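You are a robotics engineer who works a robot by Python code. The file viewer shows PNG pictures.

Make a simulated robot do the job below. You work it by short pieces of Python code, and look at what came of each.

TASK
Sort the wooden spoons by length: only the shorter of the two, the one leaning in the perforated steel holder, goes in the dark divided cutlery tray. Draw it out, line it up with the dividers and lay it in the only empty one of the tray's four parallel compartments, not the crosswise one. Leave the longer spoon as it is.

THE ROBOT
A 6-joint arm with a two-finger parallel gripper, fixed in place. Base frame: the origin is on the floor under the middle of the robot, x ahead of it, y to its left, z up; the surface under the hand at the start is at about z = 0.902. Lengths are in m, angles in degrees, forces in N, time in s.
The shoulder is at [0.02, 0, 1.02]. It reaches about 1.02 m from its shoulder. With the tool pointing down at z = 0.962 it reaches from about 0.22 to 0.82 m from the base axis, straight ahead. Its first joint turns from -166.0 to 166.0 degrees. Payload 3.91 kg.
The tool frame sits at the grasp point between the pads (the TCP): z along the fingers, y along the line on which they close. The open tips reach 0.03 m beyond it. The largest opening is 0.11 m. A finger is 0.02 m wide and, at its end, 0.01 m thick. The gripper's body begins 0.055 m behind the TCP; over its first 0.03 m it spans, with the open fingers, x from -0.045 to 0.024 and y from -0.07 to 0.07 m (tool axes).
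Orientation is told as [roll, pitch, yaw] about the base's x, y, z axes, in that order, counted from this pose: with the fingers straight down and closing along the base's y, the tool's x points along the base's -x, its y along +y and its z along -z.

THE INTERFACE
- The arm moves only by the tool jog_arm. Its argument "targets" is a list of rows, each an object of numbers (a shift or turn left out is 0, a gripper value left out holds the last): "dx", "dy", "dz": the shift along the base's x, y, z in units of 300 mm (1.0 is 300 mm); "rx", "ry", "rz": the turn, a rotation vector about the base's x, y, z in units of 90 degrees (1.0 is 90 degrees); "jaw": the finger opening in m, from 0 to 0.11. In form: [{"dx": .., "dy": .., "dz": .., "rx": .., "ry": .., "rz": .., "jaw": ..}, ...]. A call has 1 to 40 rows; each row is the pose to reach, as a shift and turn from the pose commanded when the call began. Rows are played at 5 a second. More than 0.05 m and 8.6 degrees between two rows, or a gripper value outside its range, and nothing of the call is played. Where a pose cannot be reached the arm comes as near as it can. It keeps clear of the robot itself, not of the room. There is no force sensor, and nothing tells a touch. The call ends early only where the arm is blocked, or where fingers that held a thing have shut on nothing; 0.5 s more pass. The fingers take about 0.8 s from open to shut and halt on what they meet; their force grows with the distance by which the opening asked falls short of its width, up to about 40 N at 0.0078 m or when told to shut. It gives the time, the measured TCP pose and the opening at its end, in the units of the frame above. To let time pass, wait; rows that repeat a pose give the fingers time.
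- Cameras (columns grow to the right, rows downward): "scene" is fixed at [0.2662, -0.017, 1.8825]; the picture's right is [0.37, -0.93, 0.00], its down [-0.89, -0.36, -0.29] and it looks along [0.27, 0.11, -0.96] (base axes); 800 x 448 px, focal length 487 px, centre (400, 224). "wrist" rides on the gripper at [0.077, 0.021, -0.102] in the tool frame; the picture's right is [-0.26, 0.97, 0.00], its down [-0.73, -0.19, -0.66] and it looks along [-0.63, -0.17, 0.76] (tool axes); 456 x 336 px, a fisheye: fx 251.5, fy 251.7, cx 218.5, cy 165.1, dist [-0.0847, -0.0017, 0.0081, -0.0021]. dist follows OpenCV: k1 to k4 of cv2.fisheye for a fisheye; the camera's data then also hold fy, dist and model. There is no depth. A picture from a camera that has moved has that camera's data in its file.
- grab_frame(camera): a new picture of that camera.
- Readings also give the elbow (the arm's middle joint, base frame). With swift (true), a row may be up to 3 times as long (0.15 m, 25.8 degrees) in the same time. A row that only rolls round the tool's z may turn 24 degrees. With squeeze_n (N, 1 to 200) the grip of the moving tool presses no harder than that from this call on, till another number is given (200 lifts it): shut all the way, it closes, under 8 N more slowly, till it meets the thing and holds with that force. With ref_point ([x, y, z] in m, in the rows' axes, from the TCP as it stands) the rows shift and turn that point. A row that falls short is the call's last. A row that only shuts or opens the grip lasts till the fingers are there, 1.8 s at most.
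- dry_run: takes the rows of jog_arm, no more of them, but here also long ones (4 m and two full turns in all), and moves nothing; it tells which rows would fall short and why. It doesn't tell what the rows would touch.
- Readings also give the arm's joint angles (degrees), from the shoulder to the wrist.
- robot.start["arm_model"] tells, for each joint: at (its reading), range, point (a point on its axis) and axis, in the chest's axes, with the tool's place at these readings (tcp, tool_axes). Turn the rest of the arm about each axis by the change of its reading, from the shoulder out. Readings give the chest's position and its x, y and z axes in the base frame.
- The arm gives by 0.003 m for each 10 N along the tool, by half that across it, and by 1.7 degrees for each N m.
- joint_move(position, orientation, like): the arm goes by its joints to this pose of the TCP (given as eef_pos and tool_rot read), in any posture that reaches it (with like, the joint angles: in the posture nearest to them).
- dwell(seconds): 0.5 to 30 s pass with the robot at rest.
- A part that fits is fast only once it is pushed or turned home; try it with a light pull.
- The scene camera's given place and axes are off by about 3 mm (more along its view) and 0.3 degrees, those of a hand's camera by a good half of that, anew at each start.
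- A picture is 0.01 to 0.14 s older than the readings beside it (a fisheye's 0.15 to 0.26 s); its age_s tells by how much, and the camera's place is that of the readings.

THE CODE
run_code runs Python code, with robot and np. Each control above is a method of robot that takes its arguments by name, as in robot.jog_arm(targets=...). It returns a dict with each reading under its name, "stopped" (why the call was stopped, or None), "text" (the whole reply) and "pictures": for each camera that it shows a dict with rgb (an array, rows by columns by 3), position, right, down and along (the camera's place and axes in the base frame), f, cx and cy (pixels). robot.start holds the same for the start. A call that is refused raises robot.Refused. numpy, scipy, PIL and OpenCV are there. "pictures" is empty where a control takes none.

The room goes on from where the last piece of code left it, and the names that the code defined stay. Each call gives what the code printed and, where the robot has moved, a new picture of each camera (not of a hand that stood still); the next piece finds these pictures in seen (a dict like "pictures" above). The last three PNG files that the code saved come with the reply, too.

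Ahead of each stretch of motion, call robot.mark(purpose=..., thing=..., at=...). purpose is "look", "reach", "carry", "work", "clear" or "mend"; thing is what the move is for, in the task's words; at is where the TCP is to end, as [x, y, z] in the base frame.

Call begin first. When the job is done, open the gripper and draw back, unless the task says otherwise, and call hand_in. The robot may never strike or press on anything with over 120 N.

Request:
begin()

```text
The code runs in /workdir/runs/start0.
time_s: 0.0
eef_pos: [0.3521, -0.2337, 1.2502]
tool_rot: [0.0, 0.0, 0.1]
finger_gap: 0.1099
joint angles: [35.2, 4.7, 0.0, 79.1, 0.0, 96.2, -35.2]
elbow: [0.0227, -0.0048, 1.4419]
chest position: [0.0008, -0.001, 1.0192]
chest axes: [[1.0, 0.0004, 0.0], [-0.0004, 1.0, 0.0], [0.0, 0.0, 1.0]]
at 0 s; pictures: scene, wrist
```

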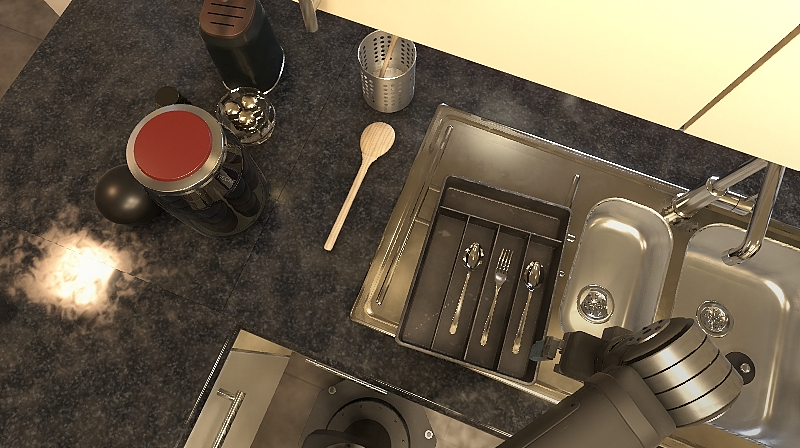

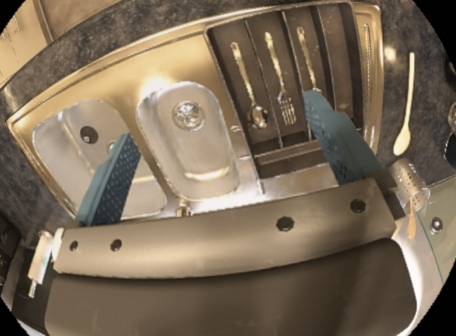

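```python
from PIL import Image
import cv2
s=robot.start
for k,v in s.items():
    if k!='pictures': print(k,v)
for c,p in s['pictures'].items():
    print(c,{k:v for k,v in p.items() if k!='rgb'})
sc=s['pictures']['scene']
def crop(p,box,sc_,name):
    im=Image.fromarray(p['rgb']).crop(box); im=im.resize((im.width*sc_,im.height*sc_),Image.LANCZOS); im.save(name)
crop(sc,(320,0,460,130),7,'a.png')
crop(sc,(370,160,600,400),4,'b.png')
crop(s['pictures']['wrist'],(0,0,456,336),3,'c.png')
```

```text
stopped None
text time_s: 0.0
eef_pos: [0.3521, -0.2337, 1.2502]
tool_rot: [0.0, 0.0, 0.1]
finger_gap: 0.1099
joint angles: [35.2, 4.7, 0.0, 79.1, 0.0, 96.2, -35.2]
elbow: [0.0227, -0.0048, 1.4419]
chest position: [0.0008, -0.001, 1.0192]
chest axes: [[1.0, 0.0004, 0.0], [-0.0004, 1.0, 0.0], [0.0, 0.0, 1.0]]
time_s 0.0
eef_pos [0.3521, -0.2337, 1.2502]
tool_rot [0.0, 0.0, 0.1]
finger_gap 0.1099
joint angles [35.2, 4.7, 0.0, 79.1, 0.0, 96.2, -35.2]
elbow [0.0227, -0.0048, 1.4419]
chest position [0.0008, -0.001, 1.0192]
chest axes [[1.0, 0.0004, 0.0], [-0.0004, 1.0, 0.0], [0.0, 0.0, 1.0]]
arm_model {'at': [35.17, 4.71, 0.0, 79.06, -0.01, 96.23, -35.22], 'range': [[-164.0, 164.0], [-84.0, 118.0], [0.0, 0.0], [2.0, 152.0], [-164.0, 164.0], [-115.0, 115.0], [-172.0, 172.0]], 'point': [[0.02, 0.0, -0.17], [0.02, 0.0, 0.0], [0.0285, -0.006, 0.1256], [0.0238, -0.0027, 0.421], [0.1305, -0.0778, 0.4051], [0.3515, -0.2336, 0.4346], [0.3515, -0.2336, 0.3646]], 'axis': [[0.0, 0.0, -1.0], [0.576, 0.8174, 0.0], [0.0, 0.0, 0.0], [0.576, 0.8174, 0.0], [0.8126, -0.5726, 0.1084], [0.5761, 0.8174, -0.0002], [-0.0003, -0.0001, -1.0]], 'slides': [False, False, False, False, False, False, False], 'tcp': [0.3514, -0.2336, 0.2296], 'tool_axes': [[-1.0, -0.0009, 0.0003], [-0.0009, 1.0, -0.0001], [-0.0003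, -0.0001, -1.0]]}
scene {'position': array([ 0.2662, -0.017 ,  1.8825]), 'right': array([ 0.3715, -0.9285,  0.    ]), 'down': array([-0.8878, -0.3552, -0.2925]), 'along': array([ 0.2716,  0.1087, -0.9563]), 'f': 486.6, 'cx': 400.0, 'cy': 224.0, 'age_s': 0.048}
wrist {'position': array([ 0.2745, -0.212 ,  1.3515]), 'right': array([2.567e-01, 9.665e-01, 8.000e-04]), 'down': array([ 0.73  , -0.1944,  0.6552]), 'along': array([ 0.6335, -0.1676, -0.7555]), 'f': 251.5, 'cx': 218.5, 'cy': 165.1, 'fy': 251.7, 'dist': array([-0.0847, -0.0017,  0.0081, -0.0021]), 'model': 'fisheye', 'age_s': 0.203}
at 0 s; pictures: a.png, b.png, c.png
```

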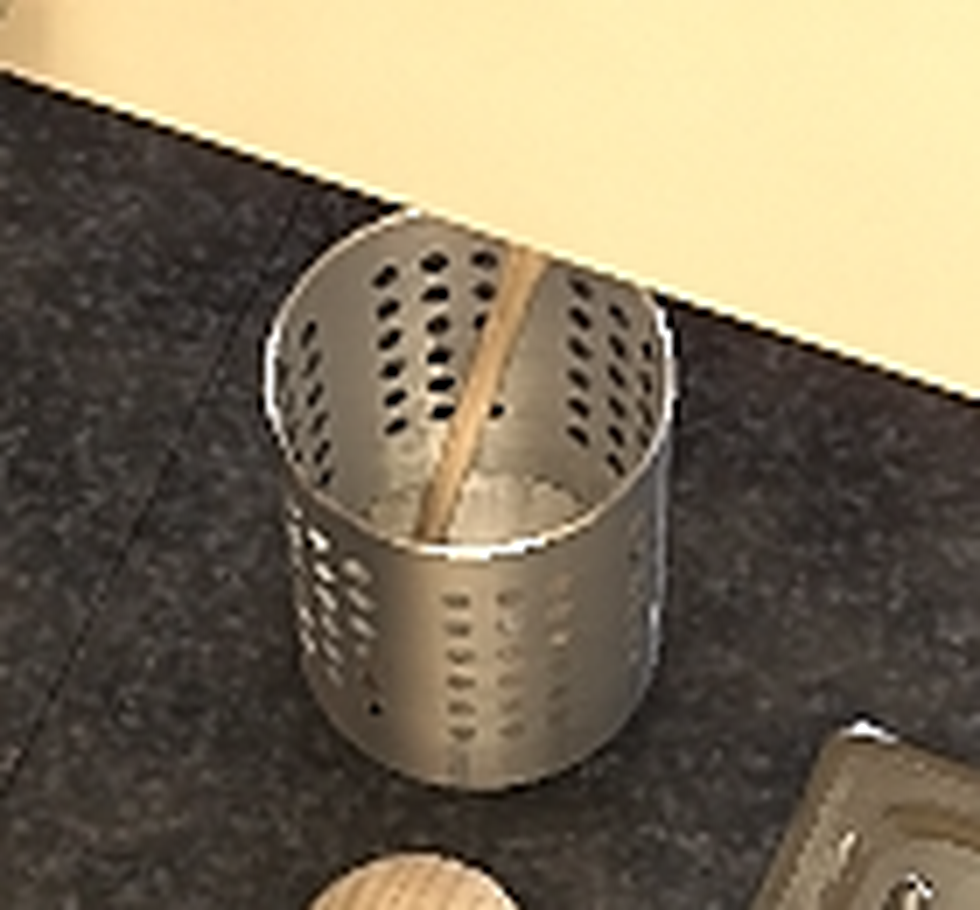

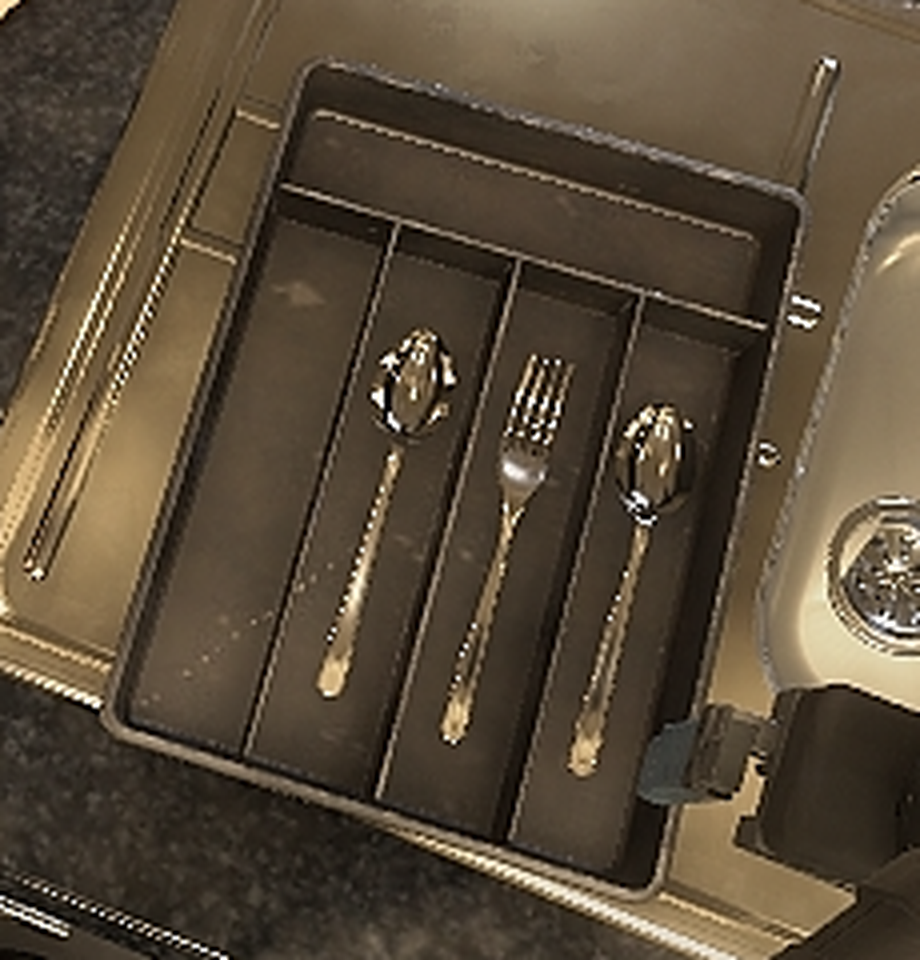

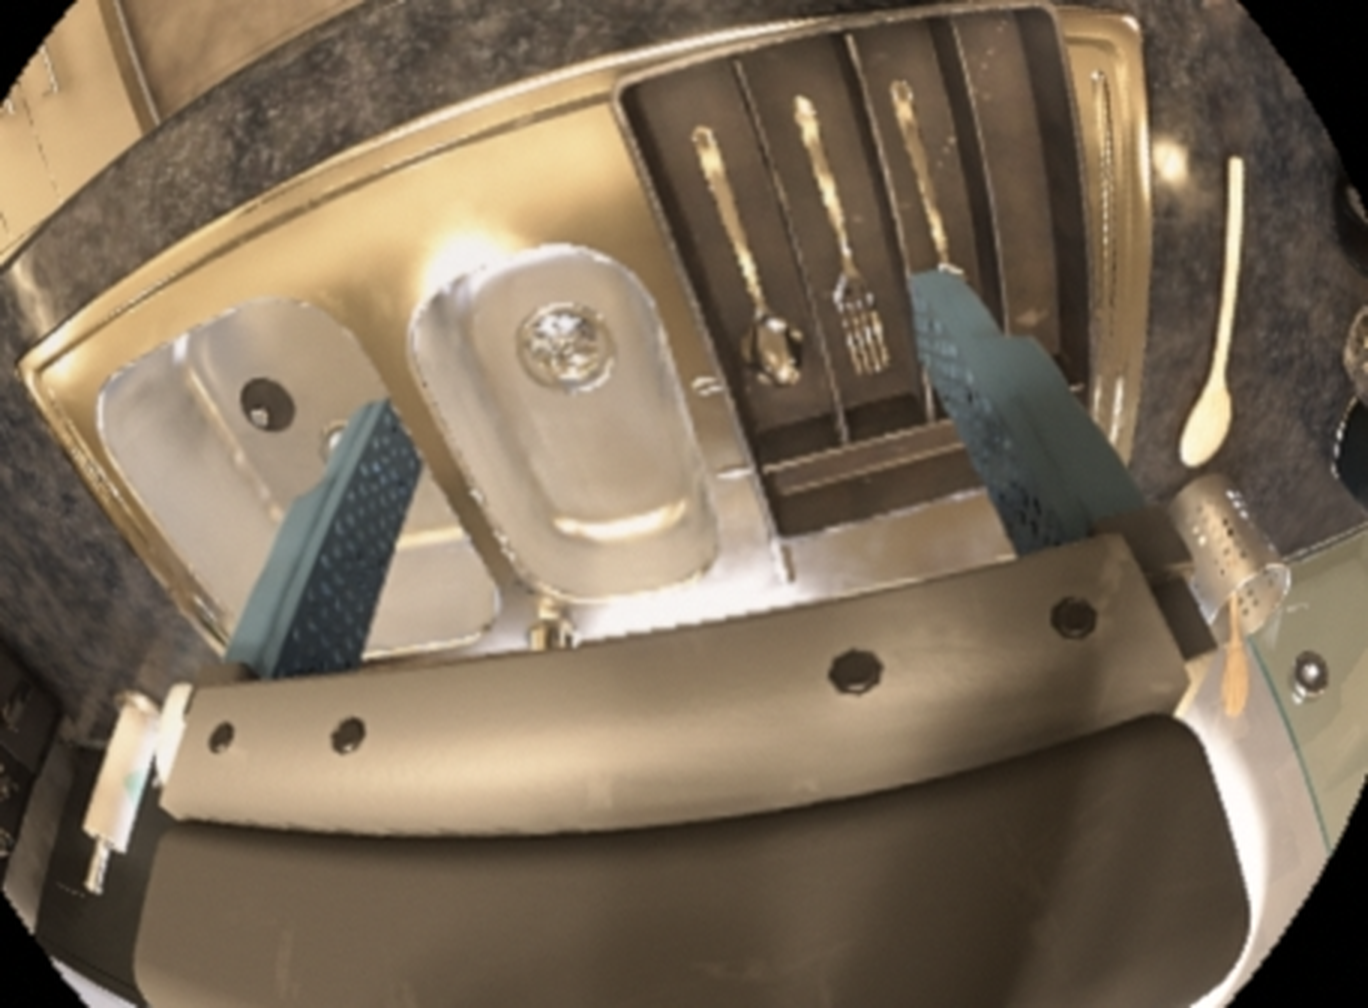

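```python
np.set_printoptions(precision=4,suppress=True)
def ray(p,u,v):
    if p.get('model')=='fisheye':
        xd=(u-p['cx'])/p['f']; yd=(v-p['cy'])/p['fy']; rd=np.hypot(xd,yd); k=p['dist']; th=rd
        for i in range(30):
            t2=th*th
            f=th*(1+k[0]*t2+k[1]*t2**2+k[2]*t2**3+k[3]*t2**4)-rd
            th-=f/(1+3*k[0]*t2+5*k[1]*t2**2+7*k[2]*t2**3+9*k[3]*t2**4)
        d=np.array([np.sin(th)*xd/max(rd,1e-9),np.sin(th)*yd/max(rd,1e-9),np.cos(th)])
    else:
        d=np.array([(u-p['cx'])/p['f'],(v-p['cy'])/p['f'],1.])
    d=d[0]*np.array(p['right'])+d[1]*np.array(p['down'])+d[2]*np.array(p['along'])
    return np.array(p['position']),d/np.linalg.norm(d)
def proj(p,X):
    X=np.atleast_2d(X)-np.array(p['position'])
    x=X@np.array(p['right']);y=X@np.array(p['down']);z=X@np.array(p['along'])
    if p.get('model')=='fisheye':
        r=np.hypot(x,y);th=np.arctan2(r,z);k=p['dist'];t2=th*th
        rd=th*(1+k[0]*t2+k[1]*t2**2+k[2]*t2**3+k[3]*t2**4)
        return np.stack([p['cx']+p['f']*rd*x/r,p['cy']+p['fy']*rd*y/r],1)
    return np.stack([p['cx']+p['f']*x/z,p['cy']+p['f']*y/z],1)
def onz(p,u,v,z):
    o,d=ray(p,u,v);return o+d*(z-o[2])/d[2]
def tri(*obs):
    A=np.zeros((3,3));b=np.zeros(3);rs=[]
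    for p,u,v in obs:
        o,d=ray(p,u,v);M=np.eye(3)-np.outer(d,d);A+=M;b+=M@o;rs.append((o,M))
    X=np.linalg.solve(A,b)
    return X,[float(np.linalg.norm(M@(X-o))) for o,M in rs]
w0=s['pictures']['wrist']
def A(u,v):return (320+(u+.5)/7-.5,(v+.5)/7-.5)
def B(u,v):return (370+(u+.5)/4-.5,160+(v+.5)/4-.5)
def C(u,v):return ((u+.5)/3-.5,(v+.5)/3-.5)
print('long spoon',onz(sc,328,249,.91),onz(sc,384,122,.91))
print(tri((sc,328,249),(w0,*C(1236,158))),tri((sc,384,123),(w0,*C(1190,465))))
print('holder base front',onz(sc,*A(480,790),.902))
for z in (1.0,1.02,1.04,1.06): print(z,[onz(sc,*A(*q),z) for q in [(268,380),(675,370),(470,553),(420,210)]])
print('tray')
for n,a,b in [('near right corner',(655,895),(617,82)),('near left',(105,730),(1052,5)),('far right',(805,195),(778,538)),('div3 far',(641,293),(845,441)),('div2 far',(517,258),(931,422)),('div3 near',(508,845),(738,62)),('div2 near',(378,800),(850,35)),('div1 near',(246,757),(955,25)),('cross right',(768,327),(765,470)),('sp end',(582,775),(700,127)),('fork end',(453,743),(803,97)),('sp1 end',(330,697),(900,82))]:
    print(n,tri((sc,*B(*a)),(w0,*C(*b))))
print('cab')
for z in (1.3,1.35,1.4,1.45,1.5):print(z,onz(sc,320,10,z),onz(sc,680,130,z),onz(sc,799,169,z))
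crop(w0,(370,140,456,260),9,'a.png')
crop(sc,(0,0,800,448),2,'b.png')
```

```text
long spoon [0.4374 0.2111 0.91  ] [0.7503 0.2152 0.91  ]
(array([0.4339, 0.2135, 0.9039]), [0.00461970692531304, 0.004619706925313144]) (array([0.7623, 0.219 , 0.8849]), [0.002158455176027911, 0.002158455176027622])
holder base front [0.7801 0.2176 0.902 ]
1.0 [array([0.8344, 0.3068, 1.    ]), array([0.8836, 0.1934, 1.    ]), array([0.8012, 0.227 , 1.    ]), array([0.9083, 0.2875, 1.    ])]
1.02 [array([0.8215, 0.2994, 1.02  ]), array([0.8696, 0.1886, 1.02  ]), array([0.7891, 0.2214, 1.02  ]), array([0.8937, 0.2806, 1.02  ])]
1.04 [array([0.8086, 0.2921, 1.04  ]), array([0.8556, 0.1839, 1.04  ]), array([0.777 , 0.2159, 1.04  ]), array([0.8792, 0.2737, 1.04  ])]
1.06 [array([0.7958, 0.2847, 1.06  ]), array([0.8416, 0.1791, 1.06  ]), array([0.7649, 0.2104, 1.06  ]), array([0.8646, 0.2668, 1.06  ])]
tray
near right corner (array([ 0.3349, -0.2502,  0.9384]), [0.005715757384769767, 0.0057157573847697795])
near left (array([0.3124, 0.0106, 0.9525]), [0.0016908786023012343, 0.0016908786023011261])
far right (array([ 0.7024, -0.2251,  0.9225]), [0.0007021722300030474, 0.0007021722300031878])
div3 far (array([ 0.62  , -0.1617,  0.9211]), [0.0010621173226851822, 0.0010621173226851106])
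div2 far (array([ 0.6112, -0.0962,  0.9297]), [0.0007437179350909075, 0.000743717935090791])
div3 near (array([ 0.335 , -0.1822,  0.9369]), [0.0013063153350370631, 0.0013063153350371477])
div2 near (array([ 0.3294, -0.1184,  0.9438]), [0.002954738811782002, 0.0029547388117819573])
div1 near (array([ 0.3262, -0.0548,  0.9457]), [0.0013771575522651951, 0.0013771575522652892])
cross right (array([ 0.6224, -0.2243,  0.9329]), [0.0014335146336729478, 0.001433514633673047])
sp end (array([ 0.3821, -0.2131,  0.8871]), [0.0032773127230270155, 0.0032773127230270116])
fork end (array([ 0.3712, -0.1472,  0.9039]), [0.003001416975008441, 0.0030014169750084718])
sp1 end (array([ 0.3694, -0.0841,  0.9045]), [0.0030289032929934254, 0.0030289032929934553])
cab
1.3 [0.6892 0.2769 1.3   ] [ 0.6914 -0.2481  1.3   ] [ 0.6931 -0.4034  1.3   ]
1.35 [0.6528 0.2517 1.35  ] [ 0.6549 -0.2283  1.35  ] [ 0.6564 -0.3703  1.35  ]
1.4 [0.6165 0.2264 1.4   ] [ 0.6184 -0.2084  1.4   ] [ 0.6198 -0.3371  1.4   ]
1.45 [0.5802 0.2012 1.45  ] [ 0.5819 -0.1886  1.45  ] [ 0.5831 -0.3039  1.45  ]
1.5 [0.5439 0.176  1.5   ] [ 0.5454 -0.1687  1.5   ] [ 0.5465 -0.2708  1.5   ]
at 0 s; pictures: a.png, b.png
```

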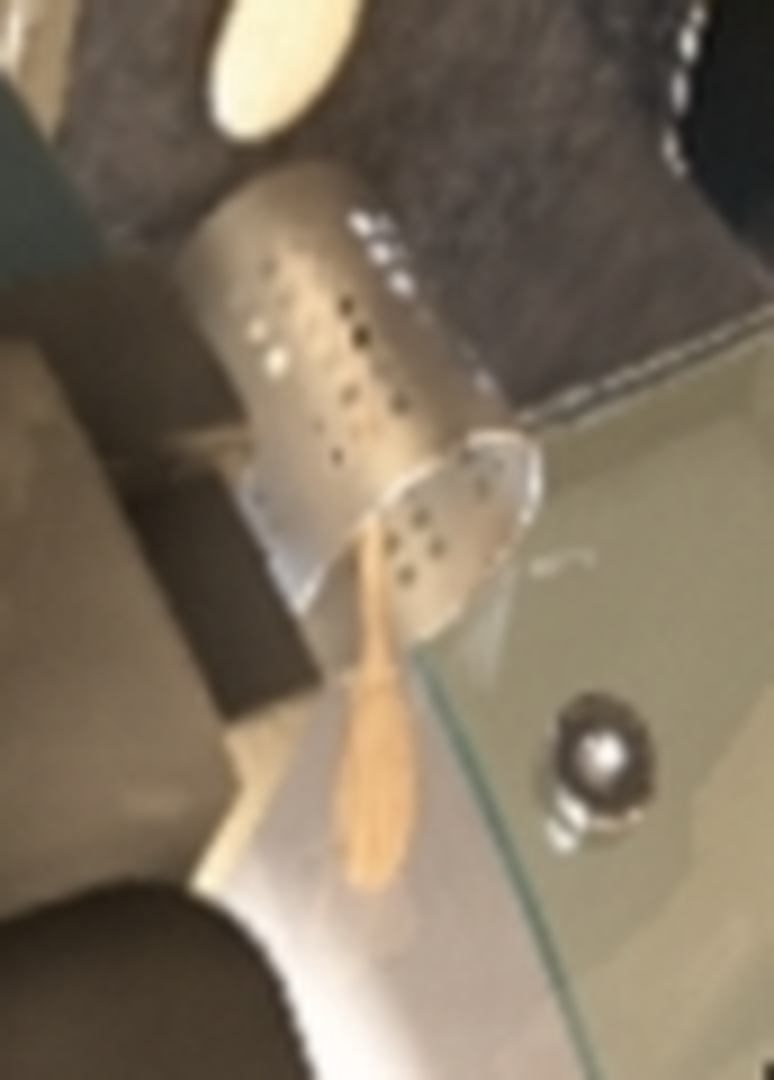

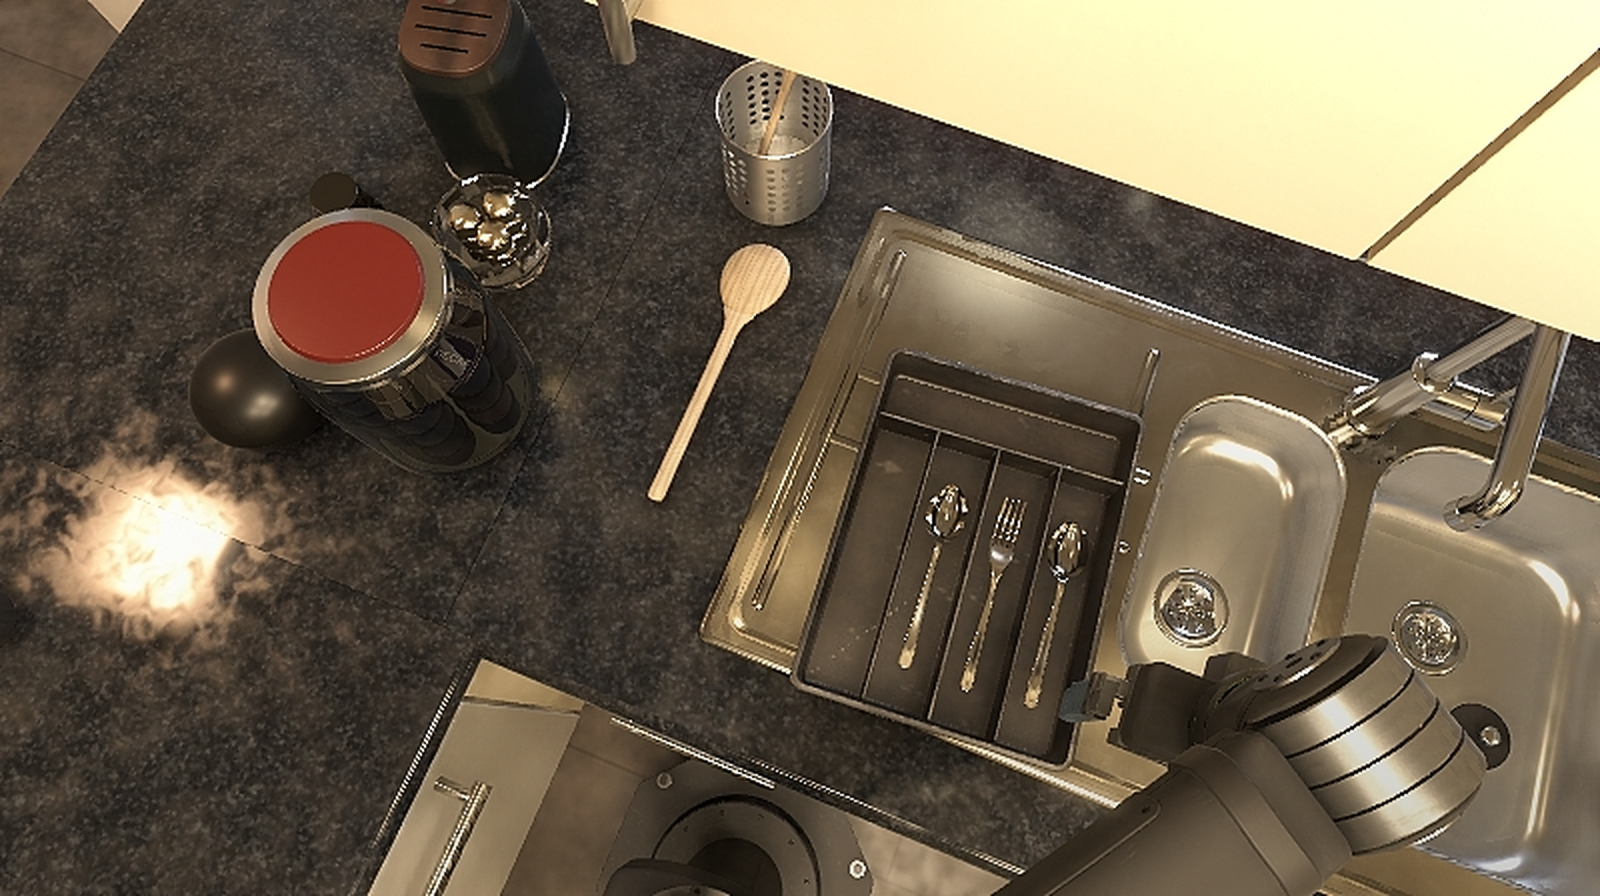

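```python
from scipy.optimize import least_squares
from scipy.spatial.transform import Rotation as Rot
def D(u,v):return (370+(u+.5)/9-.5,140+(v+.5)/9-.5)
print('wall',onz(w0,*D(525,420),.902),onz(w0,*D(770,310),.902))
rim_s=[A(*q) for q in [(268,380),(275,335),(310,275),(365,235),(415,212),(660,300),(674,350),(668,410),(635,480),(590,520),(540,545),(470,553),(400,543),(330,505),(285,445)]]
base_s=[A(*q) for q in [(480,790),(420,785),(360,755),(320,710),(560,772),(620,725),(650,680)]]
rim_w=[D(*q) for q in [(300,605),(335,555),(385,500),(430,468),(480,438),(520,438),(538,475),(525,525),(470,600),(420,645)]]
def circ_res(p,pts,c,r,z):
    return [np.hypot(*(onz(p,u,v,z)[:2]-c))-r for u,v in pts]
def res(x,usew):
    r=circ_res(sc,rim_s,x[:2],x[2],x[3])+circ_res(sc,base_s,x[:2],x[2]-.001,.902)
    if usew: r+=list(.3*np.array(circ_res(w0,rim_w,x[:2],x[2],x[3])))
    return r
for u in (0,1):
    f=least_squares(res,[.83,.24,.06,1.03],args=(u,));print(f.x,np.abs(f.fun).max())
# spoon plane from scene
def plane(p,a,b):
    o,d1=ray(p,*a);_,d2=ray(p,*b);n=np.cross(d1,d2);return o,n/np.linalg.norm(n)
def onplane(p,uv,pl):
    o,d=ray(p,*uv);return o+d*((pl[0]-o)@pl[1])/(d@pl[1])
pl=plane(sc,A(428,535),A(528,255))
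for q in [(372,520),(375,660),(378,770),(370,892)]: print(onplane(w0,D(*q),pl))
for q in [(420,250),(420,300),(415,330),(30,260),(30,330)]: print(q,onplane(w0,q,(np.array([.98,0,0]),np.array([1.,0,0]))))
im=w0['rgb'].astype(float)/255
Image.fromarray((im**.5*255).astype(np.uint8)).resize((1368,1008),Image.LANCZOS).save('a.png')
crop(sc,(270,0,360,60),10,'b.png')
crop(sc,(190,370,280,448),10,'c.png')
```

```text
wall [0.9723 0.4625 0.902 ] [0.9705 0.6845 0.902 ]
[0.8337 0.239  0.0592 1.0368] 0.001996049367913151
[0.8355 0.2399 0.0598 1.0328] 0.002150043497594352
[0.8514 0.2465 0.9957]
[0.8822 0.2404 1.0329]
[0.9027 0.2347 1.0651]
[0.9329 0.2299 1.0969]
(420, 250) [0.98   0.2829 1.1359]
(420, 300) [0.98   0.2223 1.3078]
(415, 330) [0.98   0.1819 1.4014]
(30, 260) [ 0.98   -1.4802  0.9915]
(30, 330) [ 0.98   -1.3012  1.405 ]
at 0 s; pictures: a.png, b.png, c.png
```

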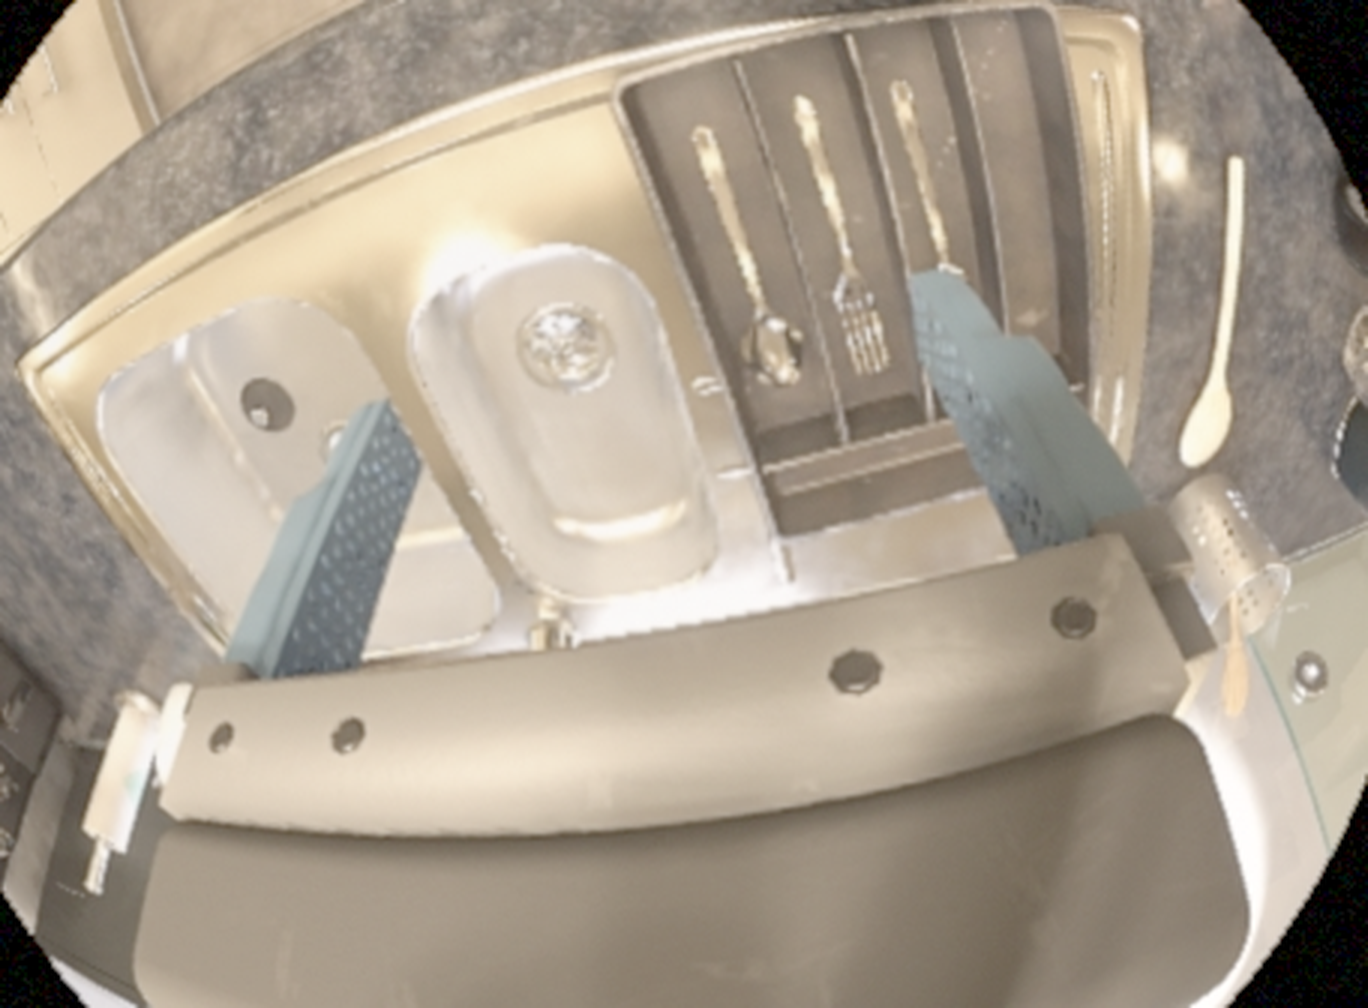

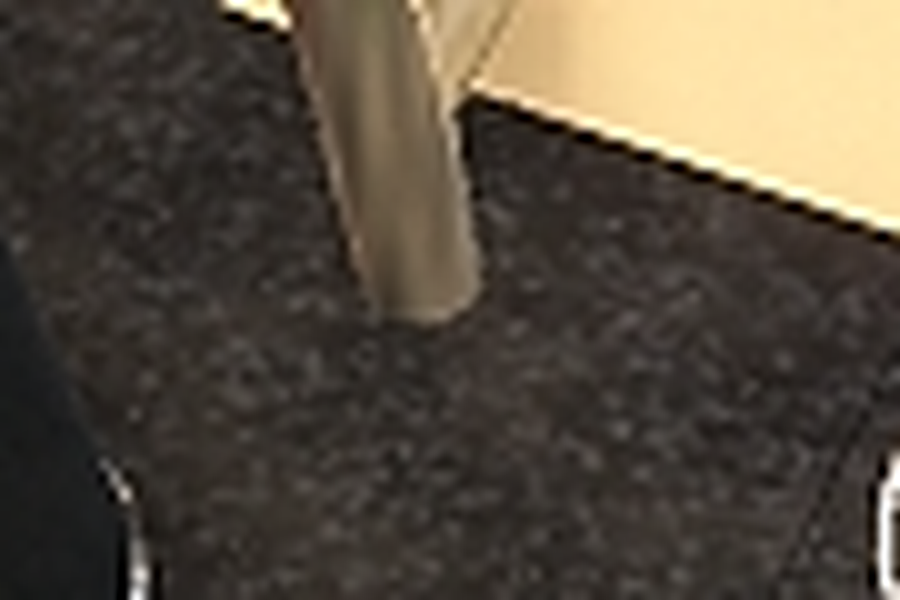

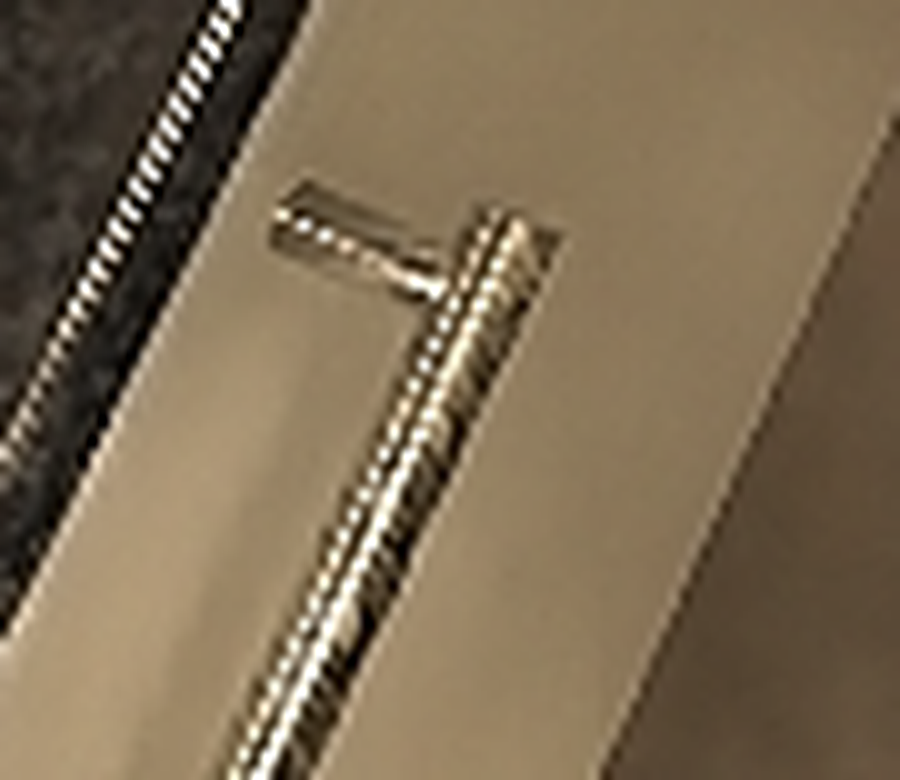

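```python
R0=np.diag([-1.,1,-1])
def Rt(yaw,pitch,roll=0): return Rot.from_euler('xyz',[roll,-pitch,yaw],degrees=True)
def axes(R): return R.as_matrix()@R0
cmdP=np.array(s['eef_pos']);cmdR=Rot.from_euler('xyz',s['tool_rot'],degrees=True)
def rows(poses):
    out=[];pp,pr=cmdP,cmdR;mx=[0,0]
    for P,R,j in poses:
        d=(P-cmdP)/.3;r=(R*cmdR.inv()).as_rotvec(degrees=True)/90
        row=dict(dx=d[0],dy=d[1],dz=d[2],rx=r[0],ry=r[1],rz=r[2])
        if j is not None: row['jaw']=j
        out.append({k:float(v) for k,v in row.items()})
        mx=[max(mx[0],np.linalg.norm(P-pp)),max(mx[1],np.degrees((R*pr.inv()).magnitude()))];pp,pr=P,R
    print('rows',len(out),'max step',np.round(mx,4))
    return out
def play(poses,**kw):
    global cmdP,cmdR,last
    last=robot.jog_arm(targets=rows(poses),**kw)
    cmdP,cmdR=poses[-1][0].copy(),poses[-1][1]
    print(last['text'],'\nstopped',last['stopped'],'cmd',cmdP,cmdR.as_euler('xyz',degrees=True))
    return last
def ss(t): t=np.clip(t,0,1);return t*t*(3-2*t)
def bez(pts,t):
    pts=[np.array(p,float) for p in pts]
    while len(pts)>1: pts=[a*(1-t)+b*t for a,b in zip(pts,pts[1:])]
    return pts[0]
def slerp(Ra,Rb,t): return Rot.from_rotvec((Rb*Ra.inv()).as_rotvec()*t)*Ra
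G=np.array([.866,.2435,1.013]);Rg=Rt(-10,40);zt=axes(Rg)[:,2]
pre=G-zt*(.021+.085);print(pre)
N=24
poses=[]
for i in range(1,N+1):
    t=ss(i/N)
    poses.append((bez([cmdP,[.47,-.05,1.13],[.62,.22,1.14],pre],t),slerp(cmdR,Rg,t),float(.11+(.034-.11)*ss((i-4)/12))))
for P,R,j in poses[::2]: print(P,P-axes(R)[:,2]*.205,round(j,3))
print(robot.dry_run(targets=rows(poses+[(G-zt*.021,Rg,None)]))['text'])
```

```text
[0.7989 0.2553 1.0942]
[ 0.3539 -0.2309  1.2484] [ 0.3532 -0.2308  1.4534] 0.11
[ 0.3675 -0.2096  1.2354] [ 0.3613 -0.209   1.4403] 0.11
[ 0.393  -0.1691  1.2144] [ 0.377  -0.1676  1.4188] 0.109
[ 0.4289 -0.1122  1.191 ] [ 0.3997 -0.1092  1.3938] 0.098
[ 0.4736 -0.0436  1.1693] [ 0.4289 -0.0385  1.3693] 0.081
[0.5251 0.0302 1.1516] [0.4638 0.0378 1.3471] 0.063
[0.5809 0.101  1.1379] [0.5031 0.1115 1.3272] 0.046
[0.6379 0.1615 1.1268] [0.5446 0.1751 1.3089] 0.035
[0.6923 0.2066 1.117 ] [0.5856 0.2233 1.2912] 0.034
[0.7398 0.235  1.1078] [0.6223 0.2545 1.2746] 0.034
[0.776  0.2495 1.0998] [0.6508 0.271  1.2607] 0.034
[0.7962 0.2548 1.0949] [0.6669 0.2775 1.2524] 0.034
rows 25 max step [0.085  2.5693]
every row is in reach
at 0 s; pictures: scene, wrist
```

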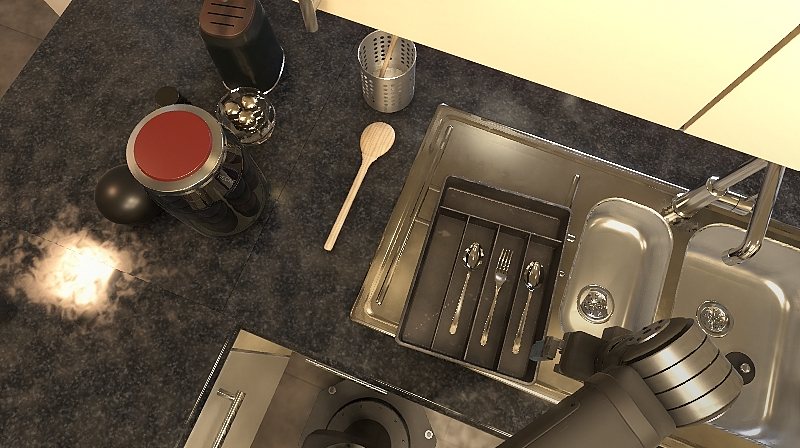

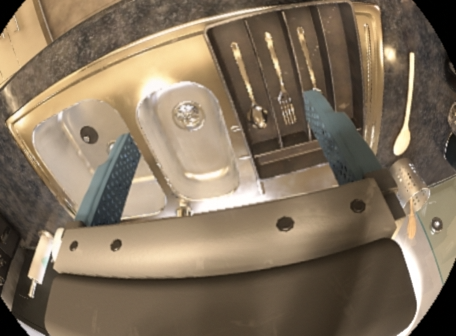

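```python
N=24
poses=[]
for i in range(1,N+1):
    t=ss(i/N)
    poses.append((bez([cmdP,[.47,-.05,1.12],[.62,.22,1.12],pre],t),slerp(cmdR,Rg,t),0.11 if i<12 else 0.06))
robot.mark(purpose="reach",thing="shorter wooden spoon in the perforated steel holder",at=[float(v) for v in G-zt*.021])
r=play(poses)
w1=robot.grab_frame(camera='wrist')['pictures']['wrist'];s1=robot.grab_frame(camera='scene')['pictures']['scene']
crop(w1,(0,0,456,336),3,'a.png')
```

```text
rows 24 max step [0.0464 2.5693]
time_s: 5.1
eef_pos: [0.7965, 0.2568, 1.0938]
tool_rot: [0.0, -39.9, -9.8]
finger_gap: 0.0595
joint angles: [-23.3, 51.1, 0.0, 42.7, -25.6, 54.2, 42.4]
elbow: [0.2996, 0.122, 1.307]
joints allow a turn about the tool's z of: [130.0, -210.0]
chest position: [0.0008, -0.001, 1.0192]
chest axes: [[1.0, 0.0, 0.0], [0.0, 1.0, 0.0], [0.0, 0.0, 1.0]] 
stopped None cmd [0.7989 0.2553 1.0942] [  0. -40. -10.]
at 5 s; pictures: scene, wrist, a.png
```

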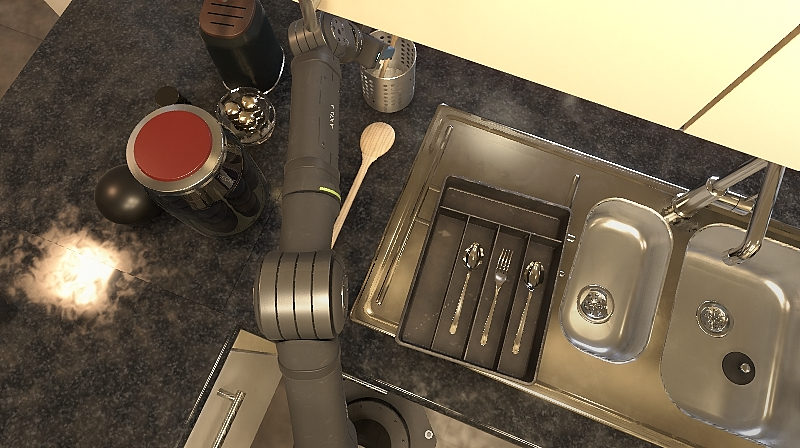

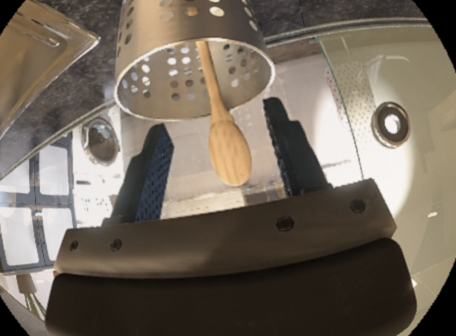

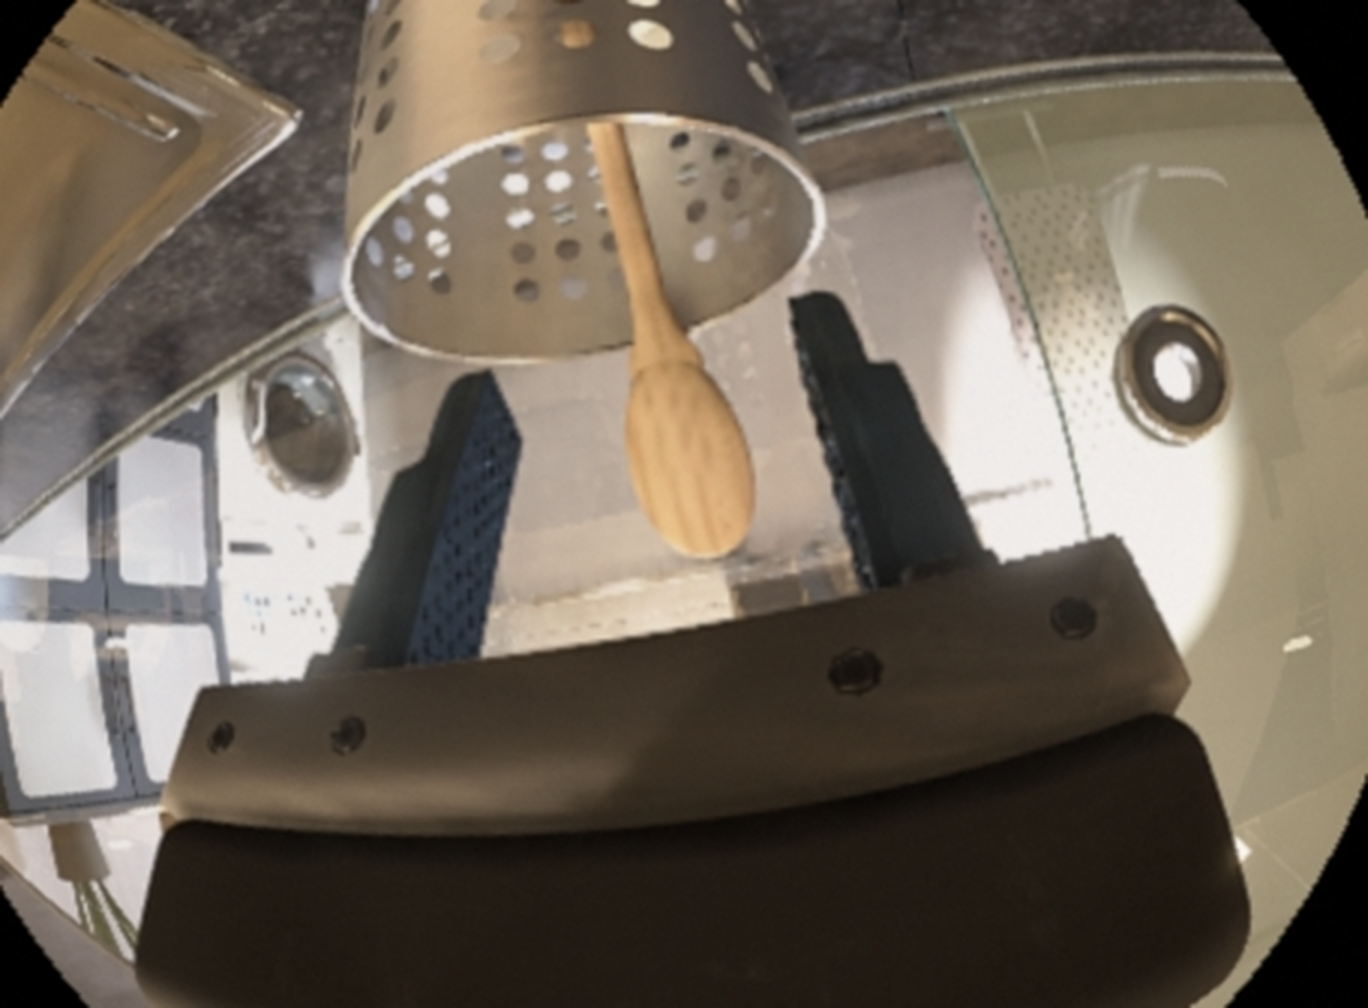

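```python
g=robot.grab_frame(camera='wrist');print(g['text']);w1=g['pictures']['wrist']
print({k:v for k,v in w1.items() if k!='rgb'})
rim_w1=[C(*q) for q in [(347,275),(365,225),(410,182),(470,150),(540,127),(650,118),(720,127),(780,155),(815,195),(818,232),(790,268),(740,302),(600,350),(520,360),(440,355),(380,332),(353,305)]]
f=least_squares(lambda x:circ_res(w1,rim_w1,x[:2],.0592,x[2]),[.83,.24,1.03]);print('w1 only',f.x,np.abs(f.fun).max())
f=least_squares(lambda x:res(x,0)+circ_res(w1,rim_w1,x[:2],x[2],x[3]),[.83,.24,.06,1.03]);print('all',f.x,np.abs(f.fun).max());H=f.x
print('tip',tri((w1,*C(712,557)),(w0,*D(370,892))))
print('neck',tri((w1,*C(665,362)),(w0,*D(377,675))))
pl0=plane(w0,D(372,520),D(375,660));pl1=plane(w1,C(603,127),C(646,290))
for q in [(577,33),(603,127),(625,210),(646,290),(658,335),(665,362),(690,460),(712,557)]:
    print(q,onplane(w1,C(*q),pl0),onplane(w1,C(*q),pl))
for q in [(428,535),(480,390),(528,255)]: print(q,onplane(sc,A(*q),pl0),onplane(sc,A(*q),pl1))
print(pl,pl0,pl1)
crop(w1,(160,0,290,200),6,'a.png')
```

```text
taken
{'position': array([0.6798, 0.2991, 1.1212]), 'right': array([0.3614, 0.9181, 0.1627]), 'down': array([ 0.1045, -0.2133,  0.9713]), 'along': array([ 0.9265, -0.334 , -0.173 ]), 'f': 251.5, 'cx': 218.5, 'cy': 165.1, 'fy': 251.7, 'dist': array([-0.0847, -0.0017,  0.0081, -0.0021]), 'model': 'fisheye', 'age_s': 0.219}
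w1 only [0.8329 0.2345 1.0321] 0.002387110690459042
all [0.8328 0.2379 0.0587 1.0336] 0.0061561335889246255
tip (array([0.9271, 0.2261, 1.0996]), [0.0004105982055866373, 0.00041059820558654933])
neck (array([0.8798, 0.236 , 1.0428]), [0.002310072046334909, 0.0023100720463351634])
(577, 33) [0.8183 0.2486 0.9636] [0.8149 0.2498 0.9674]
(603, 127) [0.8373 0.2448 0.9868] [0.8333 0.2461 0.9902]
(625, 210) [0.8533 0.2414 1.0067] [0.8488 0.2429 1.0097]
(646, 290) [0.869  0.2382 1.0259] [0.8639 0.2398 1.0284]
(658, 335) [0.8782 0.2364 1.0369] [0.8729 0.2381 1.0392]
(665, 362) [0.8838 0.2353 1.0437] [0.8783 0.237  1.0458]
(690, 460) [0.9054 0.231  1.07  ] [0.8993 0.2329 1.0714]
(712, 557) [0.9289 0.2257 1.0998] [0.9212 0.228  1.1005]
(428, 535) [0.8246 0.2517 0.9633] [0.8191 0.249  0.9724]
(480, 390) [0.8549 0.2457 1.0001] [0.8488 0.2429 1.0093]
(528, 255) [0.8818 0.2405 1.0325] [0.8749 0.2376 1.0421]
(array([ 0.2662, -0.017 ,  1.8825]), array([ 0.0883, -0.9692, -0.2297])) (array([ 0.2745, -0.212 ,  1.3515]), array([ 0.3751, -0.8149, -0.4418])) (array([0.6798, 0.2991, 1.1212]), array([-0.2764, -0.9589,  0.0639]))
at 5 s; pictures: a.png
```

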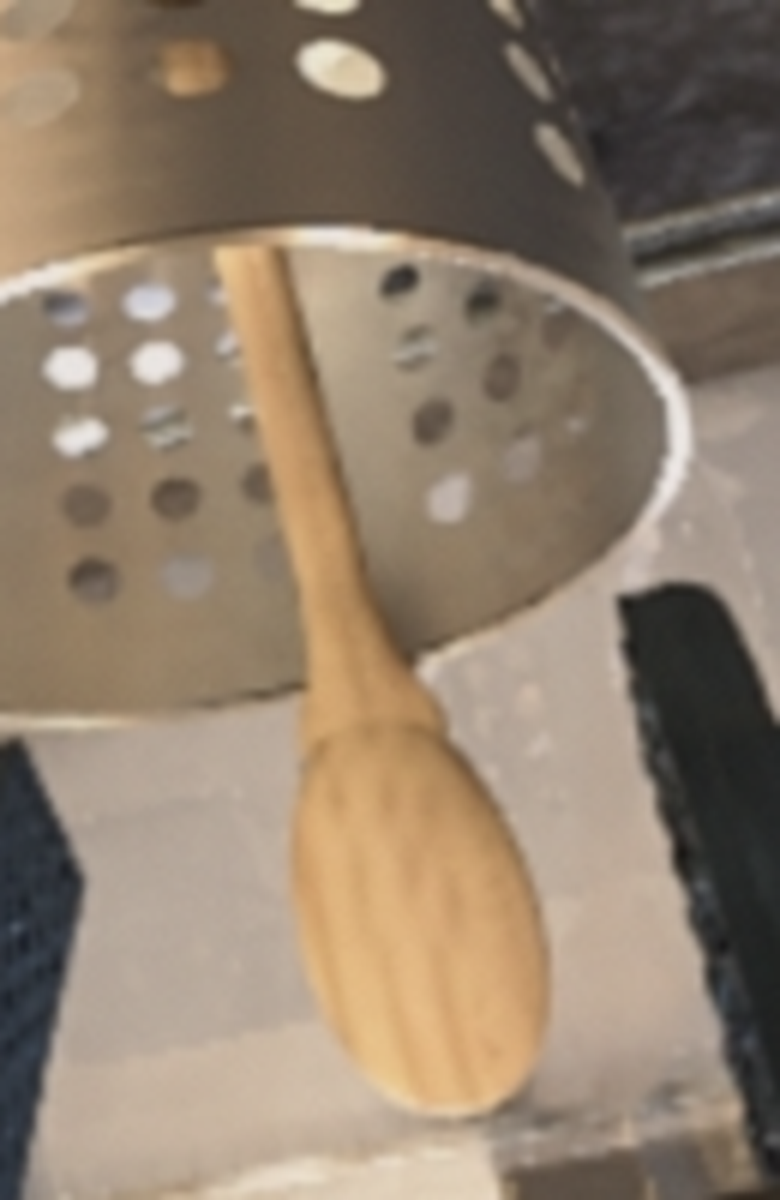

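```python
def tool_from_cam(w):
    Ct=np.stack([w0['right'],w0['down'],w0['along']],1); Ct=axes(Rot.from_euler('xyz',[0,0,.05],degrees=True)).T@Ct
    Cw=np.stack([w['right'],w['down'],w['along']],1); M=Cw@np.linalg.inv(Ct)
    return w['position']-M@np.array([.077,.0213,-.102]),M
T1,M1=tool_from_cam(w1);print(T1,M1)
def overlay(p,box,k,lines,name):
    im=np.array(Image.fromarray(p['rgb']).crop(box).resize(((box[2]-box[0])*k,(box[3]-box[1])*k),Image.LANCZOS))
    for pts,col in lines:
        uv=(proj(p,np.array(pts))-box[:2]+.5)*k-.5
        cv2.polylines(im,[np.round(uv).astype(np.int32)],False,col,1,cv2.LINE_AA)
    Image.fromarray(im).save(name)
def tips(T,M,gap): return [[T+M@np.array([x,sg*(gap/2+y),.03]) for x,y in [(-.01,0),(.01,0),(.01,.01),(-.01,.01),(-.01,0)]] for sg in(-1,1)]
E=np.array([.782,.2555,.909]);K=np.array([.886,.234,1.037]);ax=(K-E)/np.linalg.norm(K-E)
G=E+ax*(1.005-E[2])/ax[2];Rg=Rt(-11.5,40);Mg=axes(Rg);Tg=G-Mg[:,2]*.020;print(G,Tg,ax)
th=np.linspace(0,2*np.pi,60)
rim=np.stack([.833+.059*np.cos(th),.235+.059*np.sin(th),th*0+1.0325],1)
print('tip radii',[np.hypot(*(np.array(t)[:,:2]-[.833,.235]).T).max() for t in tips(Tg,Mg,.026)])
overlay(w1,(90,0,340,230),5,[(t,(0,255,0)) for t in tips(T1,M1,.06)]+[(t,(255,0,0)) for t in tips(Tg,Mg,.026)]+[([E+ax*u for u in np.linspace(0,.247,20)],(0,0,255)),(rim,(255,0,255)),([G-Mg[:,1]*.013,G+Mg[:,1]*.013],(0,255,255))],'a.png')
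```

```text
[0.7987 0.2565 1.0924] [[-0.756   0.173   0.6311]
 [ 0.1307  0.9849 -0.1133]
 [-0.6412 -0.0032 -0.7672]]
[0.86   0.2394 1.005 ] [0.8474 0.2419 1.0203] [ 0.6253 -0.1293  0.7696]
tip radii [np.float64(0.04185351328687054), np.float64(0.05139422357771793)]
at 5 s; pictures: a.png
```

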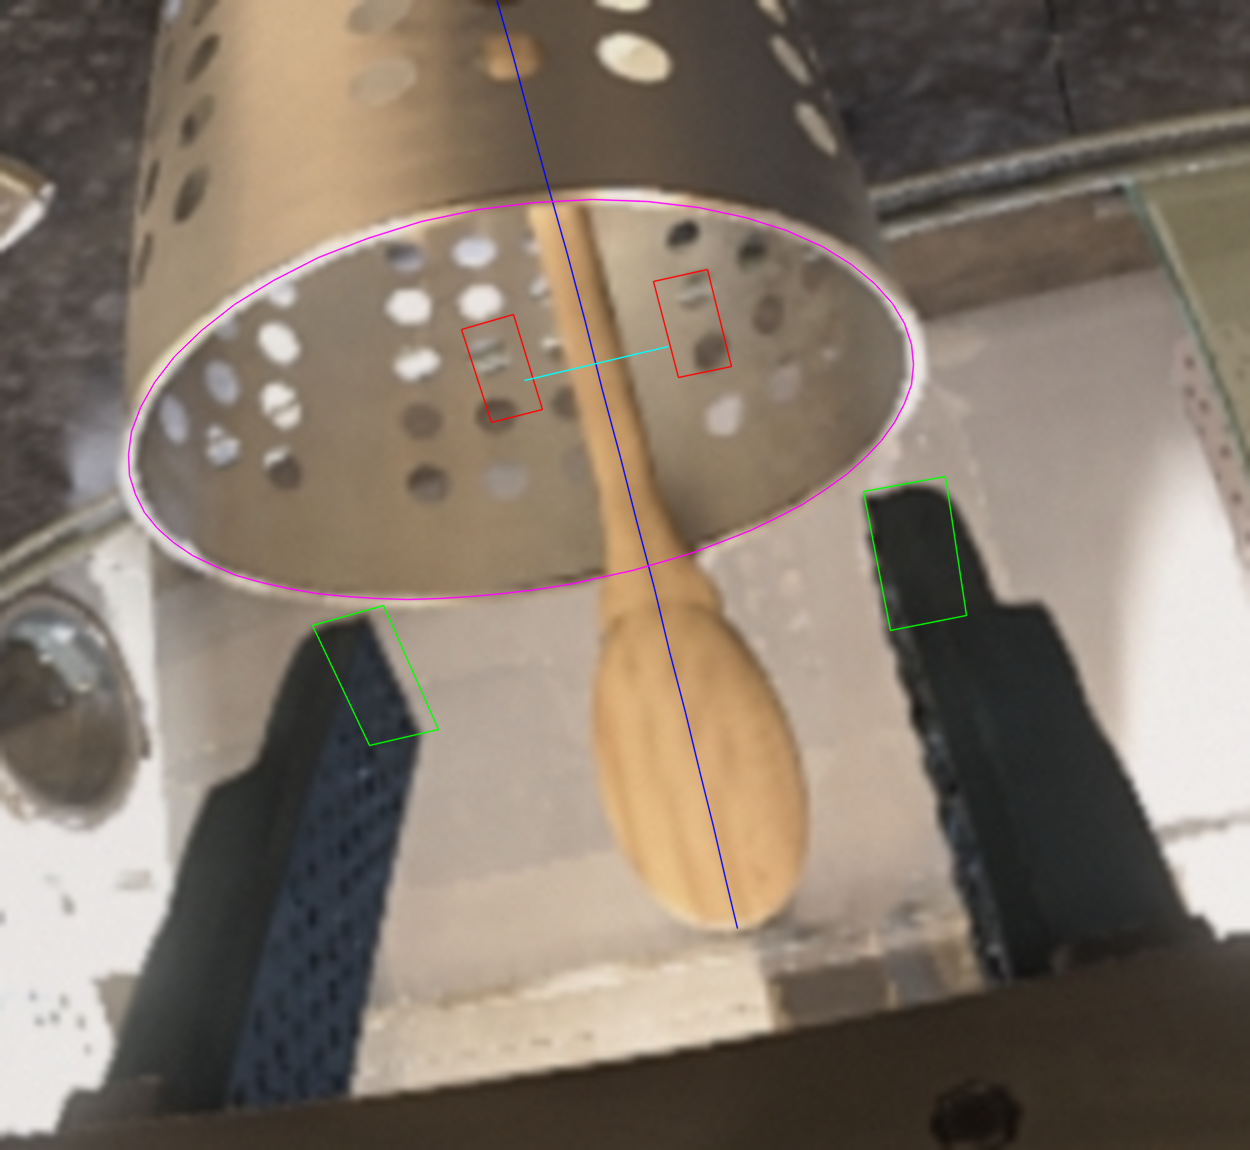

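```python
off=T1-cmdP;print(off)
tgt=Tg-off+np.array([0,.0005,0])
N=8
poses=[(cmdP+(tgt-cmdP)*ss(i/N),slerp(cmdR,Rg,ss(i/N)),0.026) for i in range(1,N+1)]
robot.mark(purpose="reach",thing="handle of the shorter wooden spoon",at=[float(v) for v in tgt])
r=play(poses)
w2=robot.grab_frame(camera='wrist')['pictures']['wrist']
T2,M2=tool_from_cam(w2);print(T2)
overlay(w2,(60,0,400,260),4,[(t,(0,255,0)) for t in tips(T2,M2,.026)]+[([E+ax*u for u in np.linspace(0,.247,20)],(0,0,255)),(rim,(255,0,255)),([G-Mg[:,1]*.013,G+Mg[:,1]*.013],(0,255,255))],'a.png')
```

```text
[-0.0002  0.0012 -0.0018]
rows 8 max step [0.0162 0.2754]
time_s: 7.2
eef_pos: [0.8469, 0.2415, 1.0208]
tool_rot: [0.4, -40.0, -11.7]
finger_gap: 0.0254
joint angles: [-21.0, 61.0, 0.0, 35.1, -26.0, 51.5, 43.0]
elbow: [0.3503, 0.126, 1.251]
joints allow a turn about the tool's z of: [130.0, -210.0]
chest position: [0.0008, -0.001, 1.0192]
chest axes: [[1.0, 0.0, 0.0], [0.0, 1.0, 0.0], [0.0, 0.0, 1.0]] 
stopped None cmd [0.8476 0.2413 1.0221] [ -0.  -40.  -11.5]
[0.8474 0.2421 1.0202]
at 7 s; pictures: scene, wrist, a.png
```

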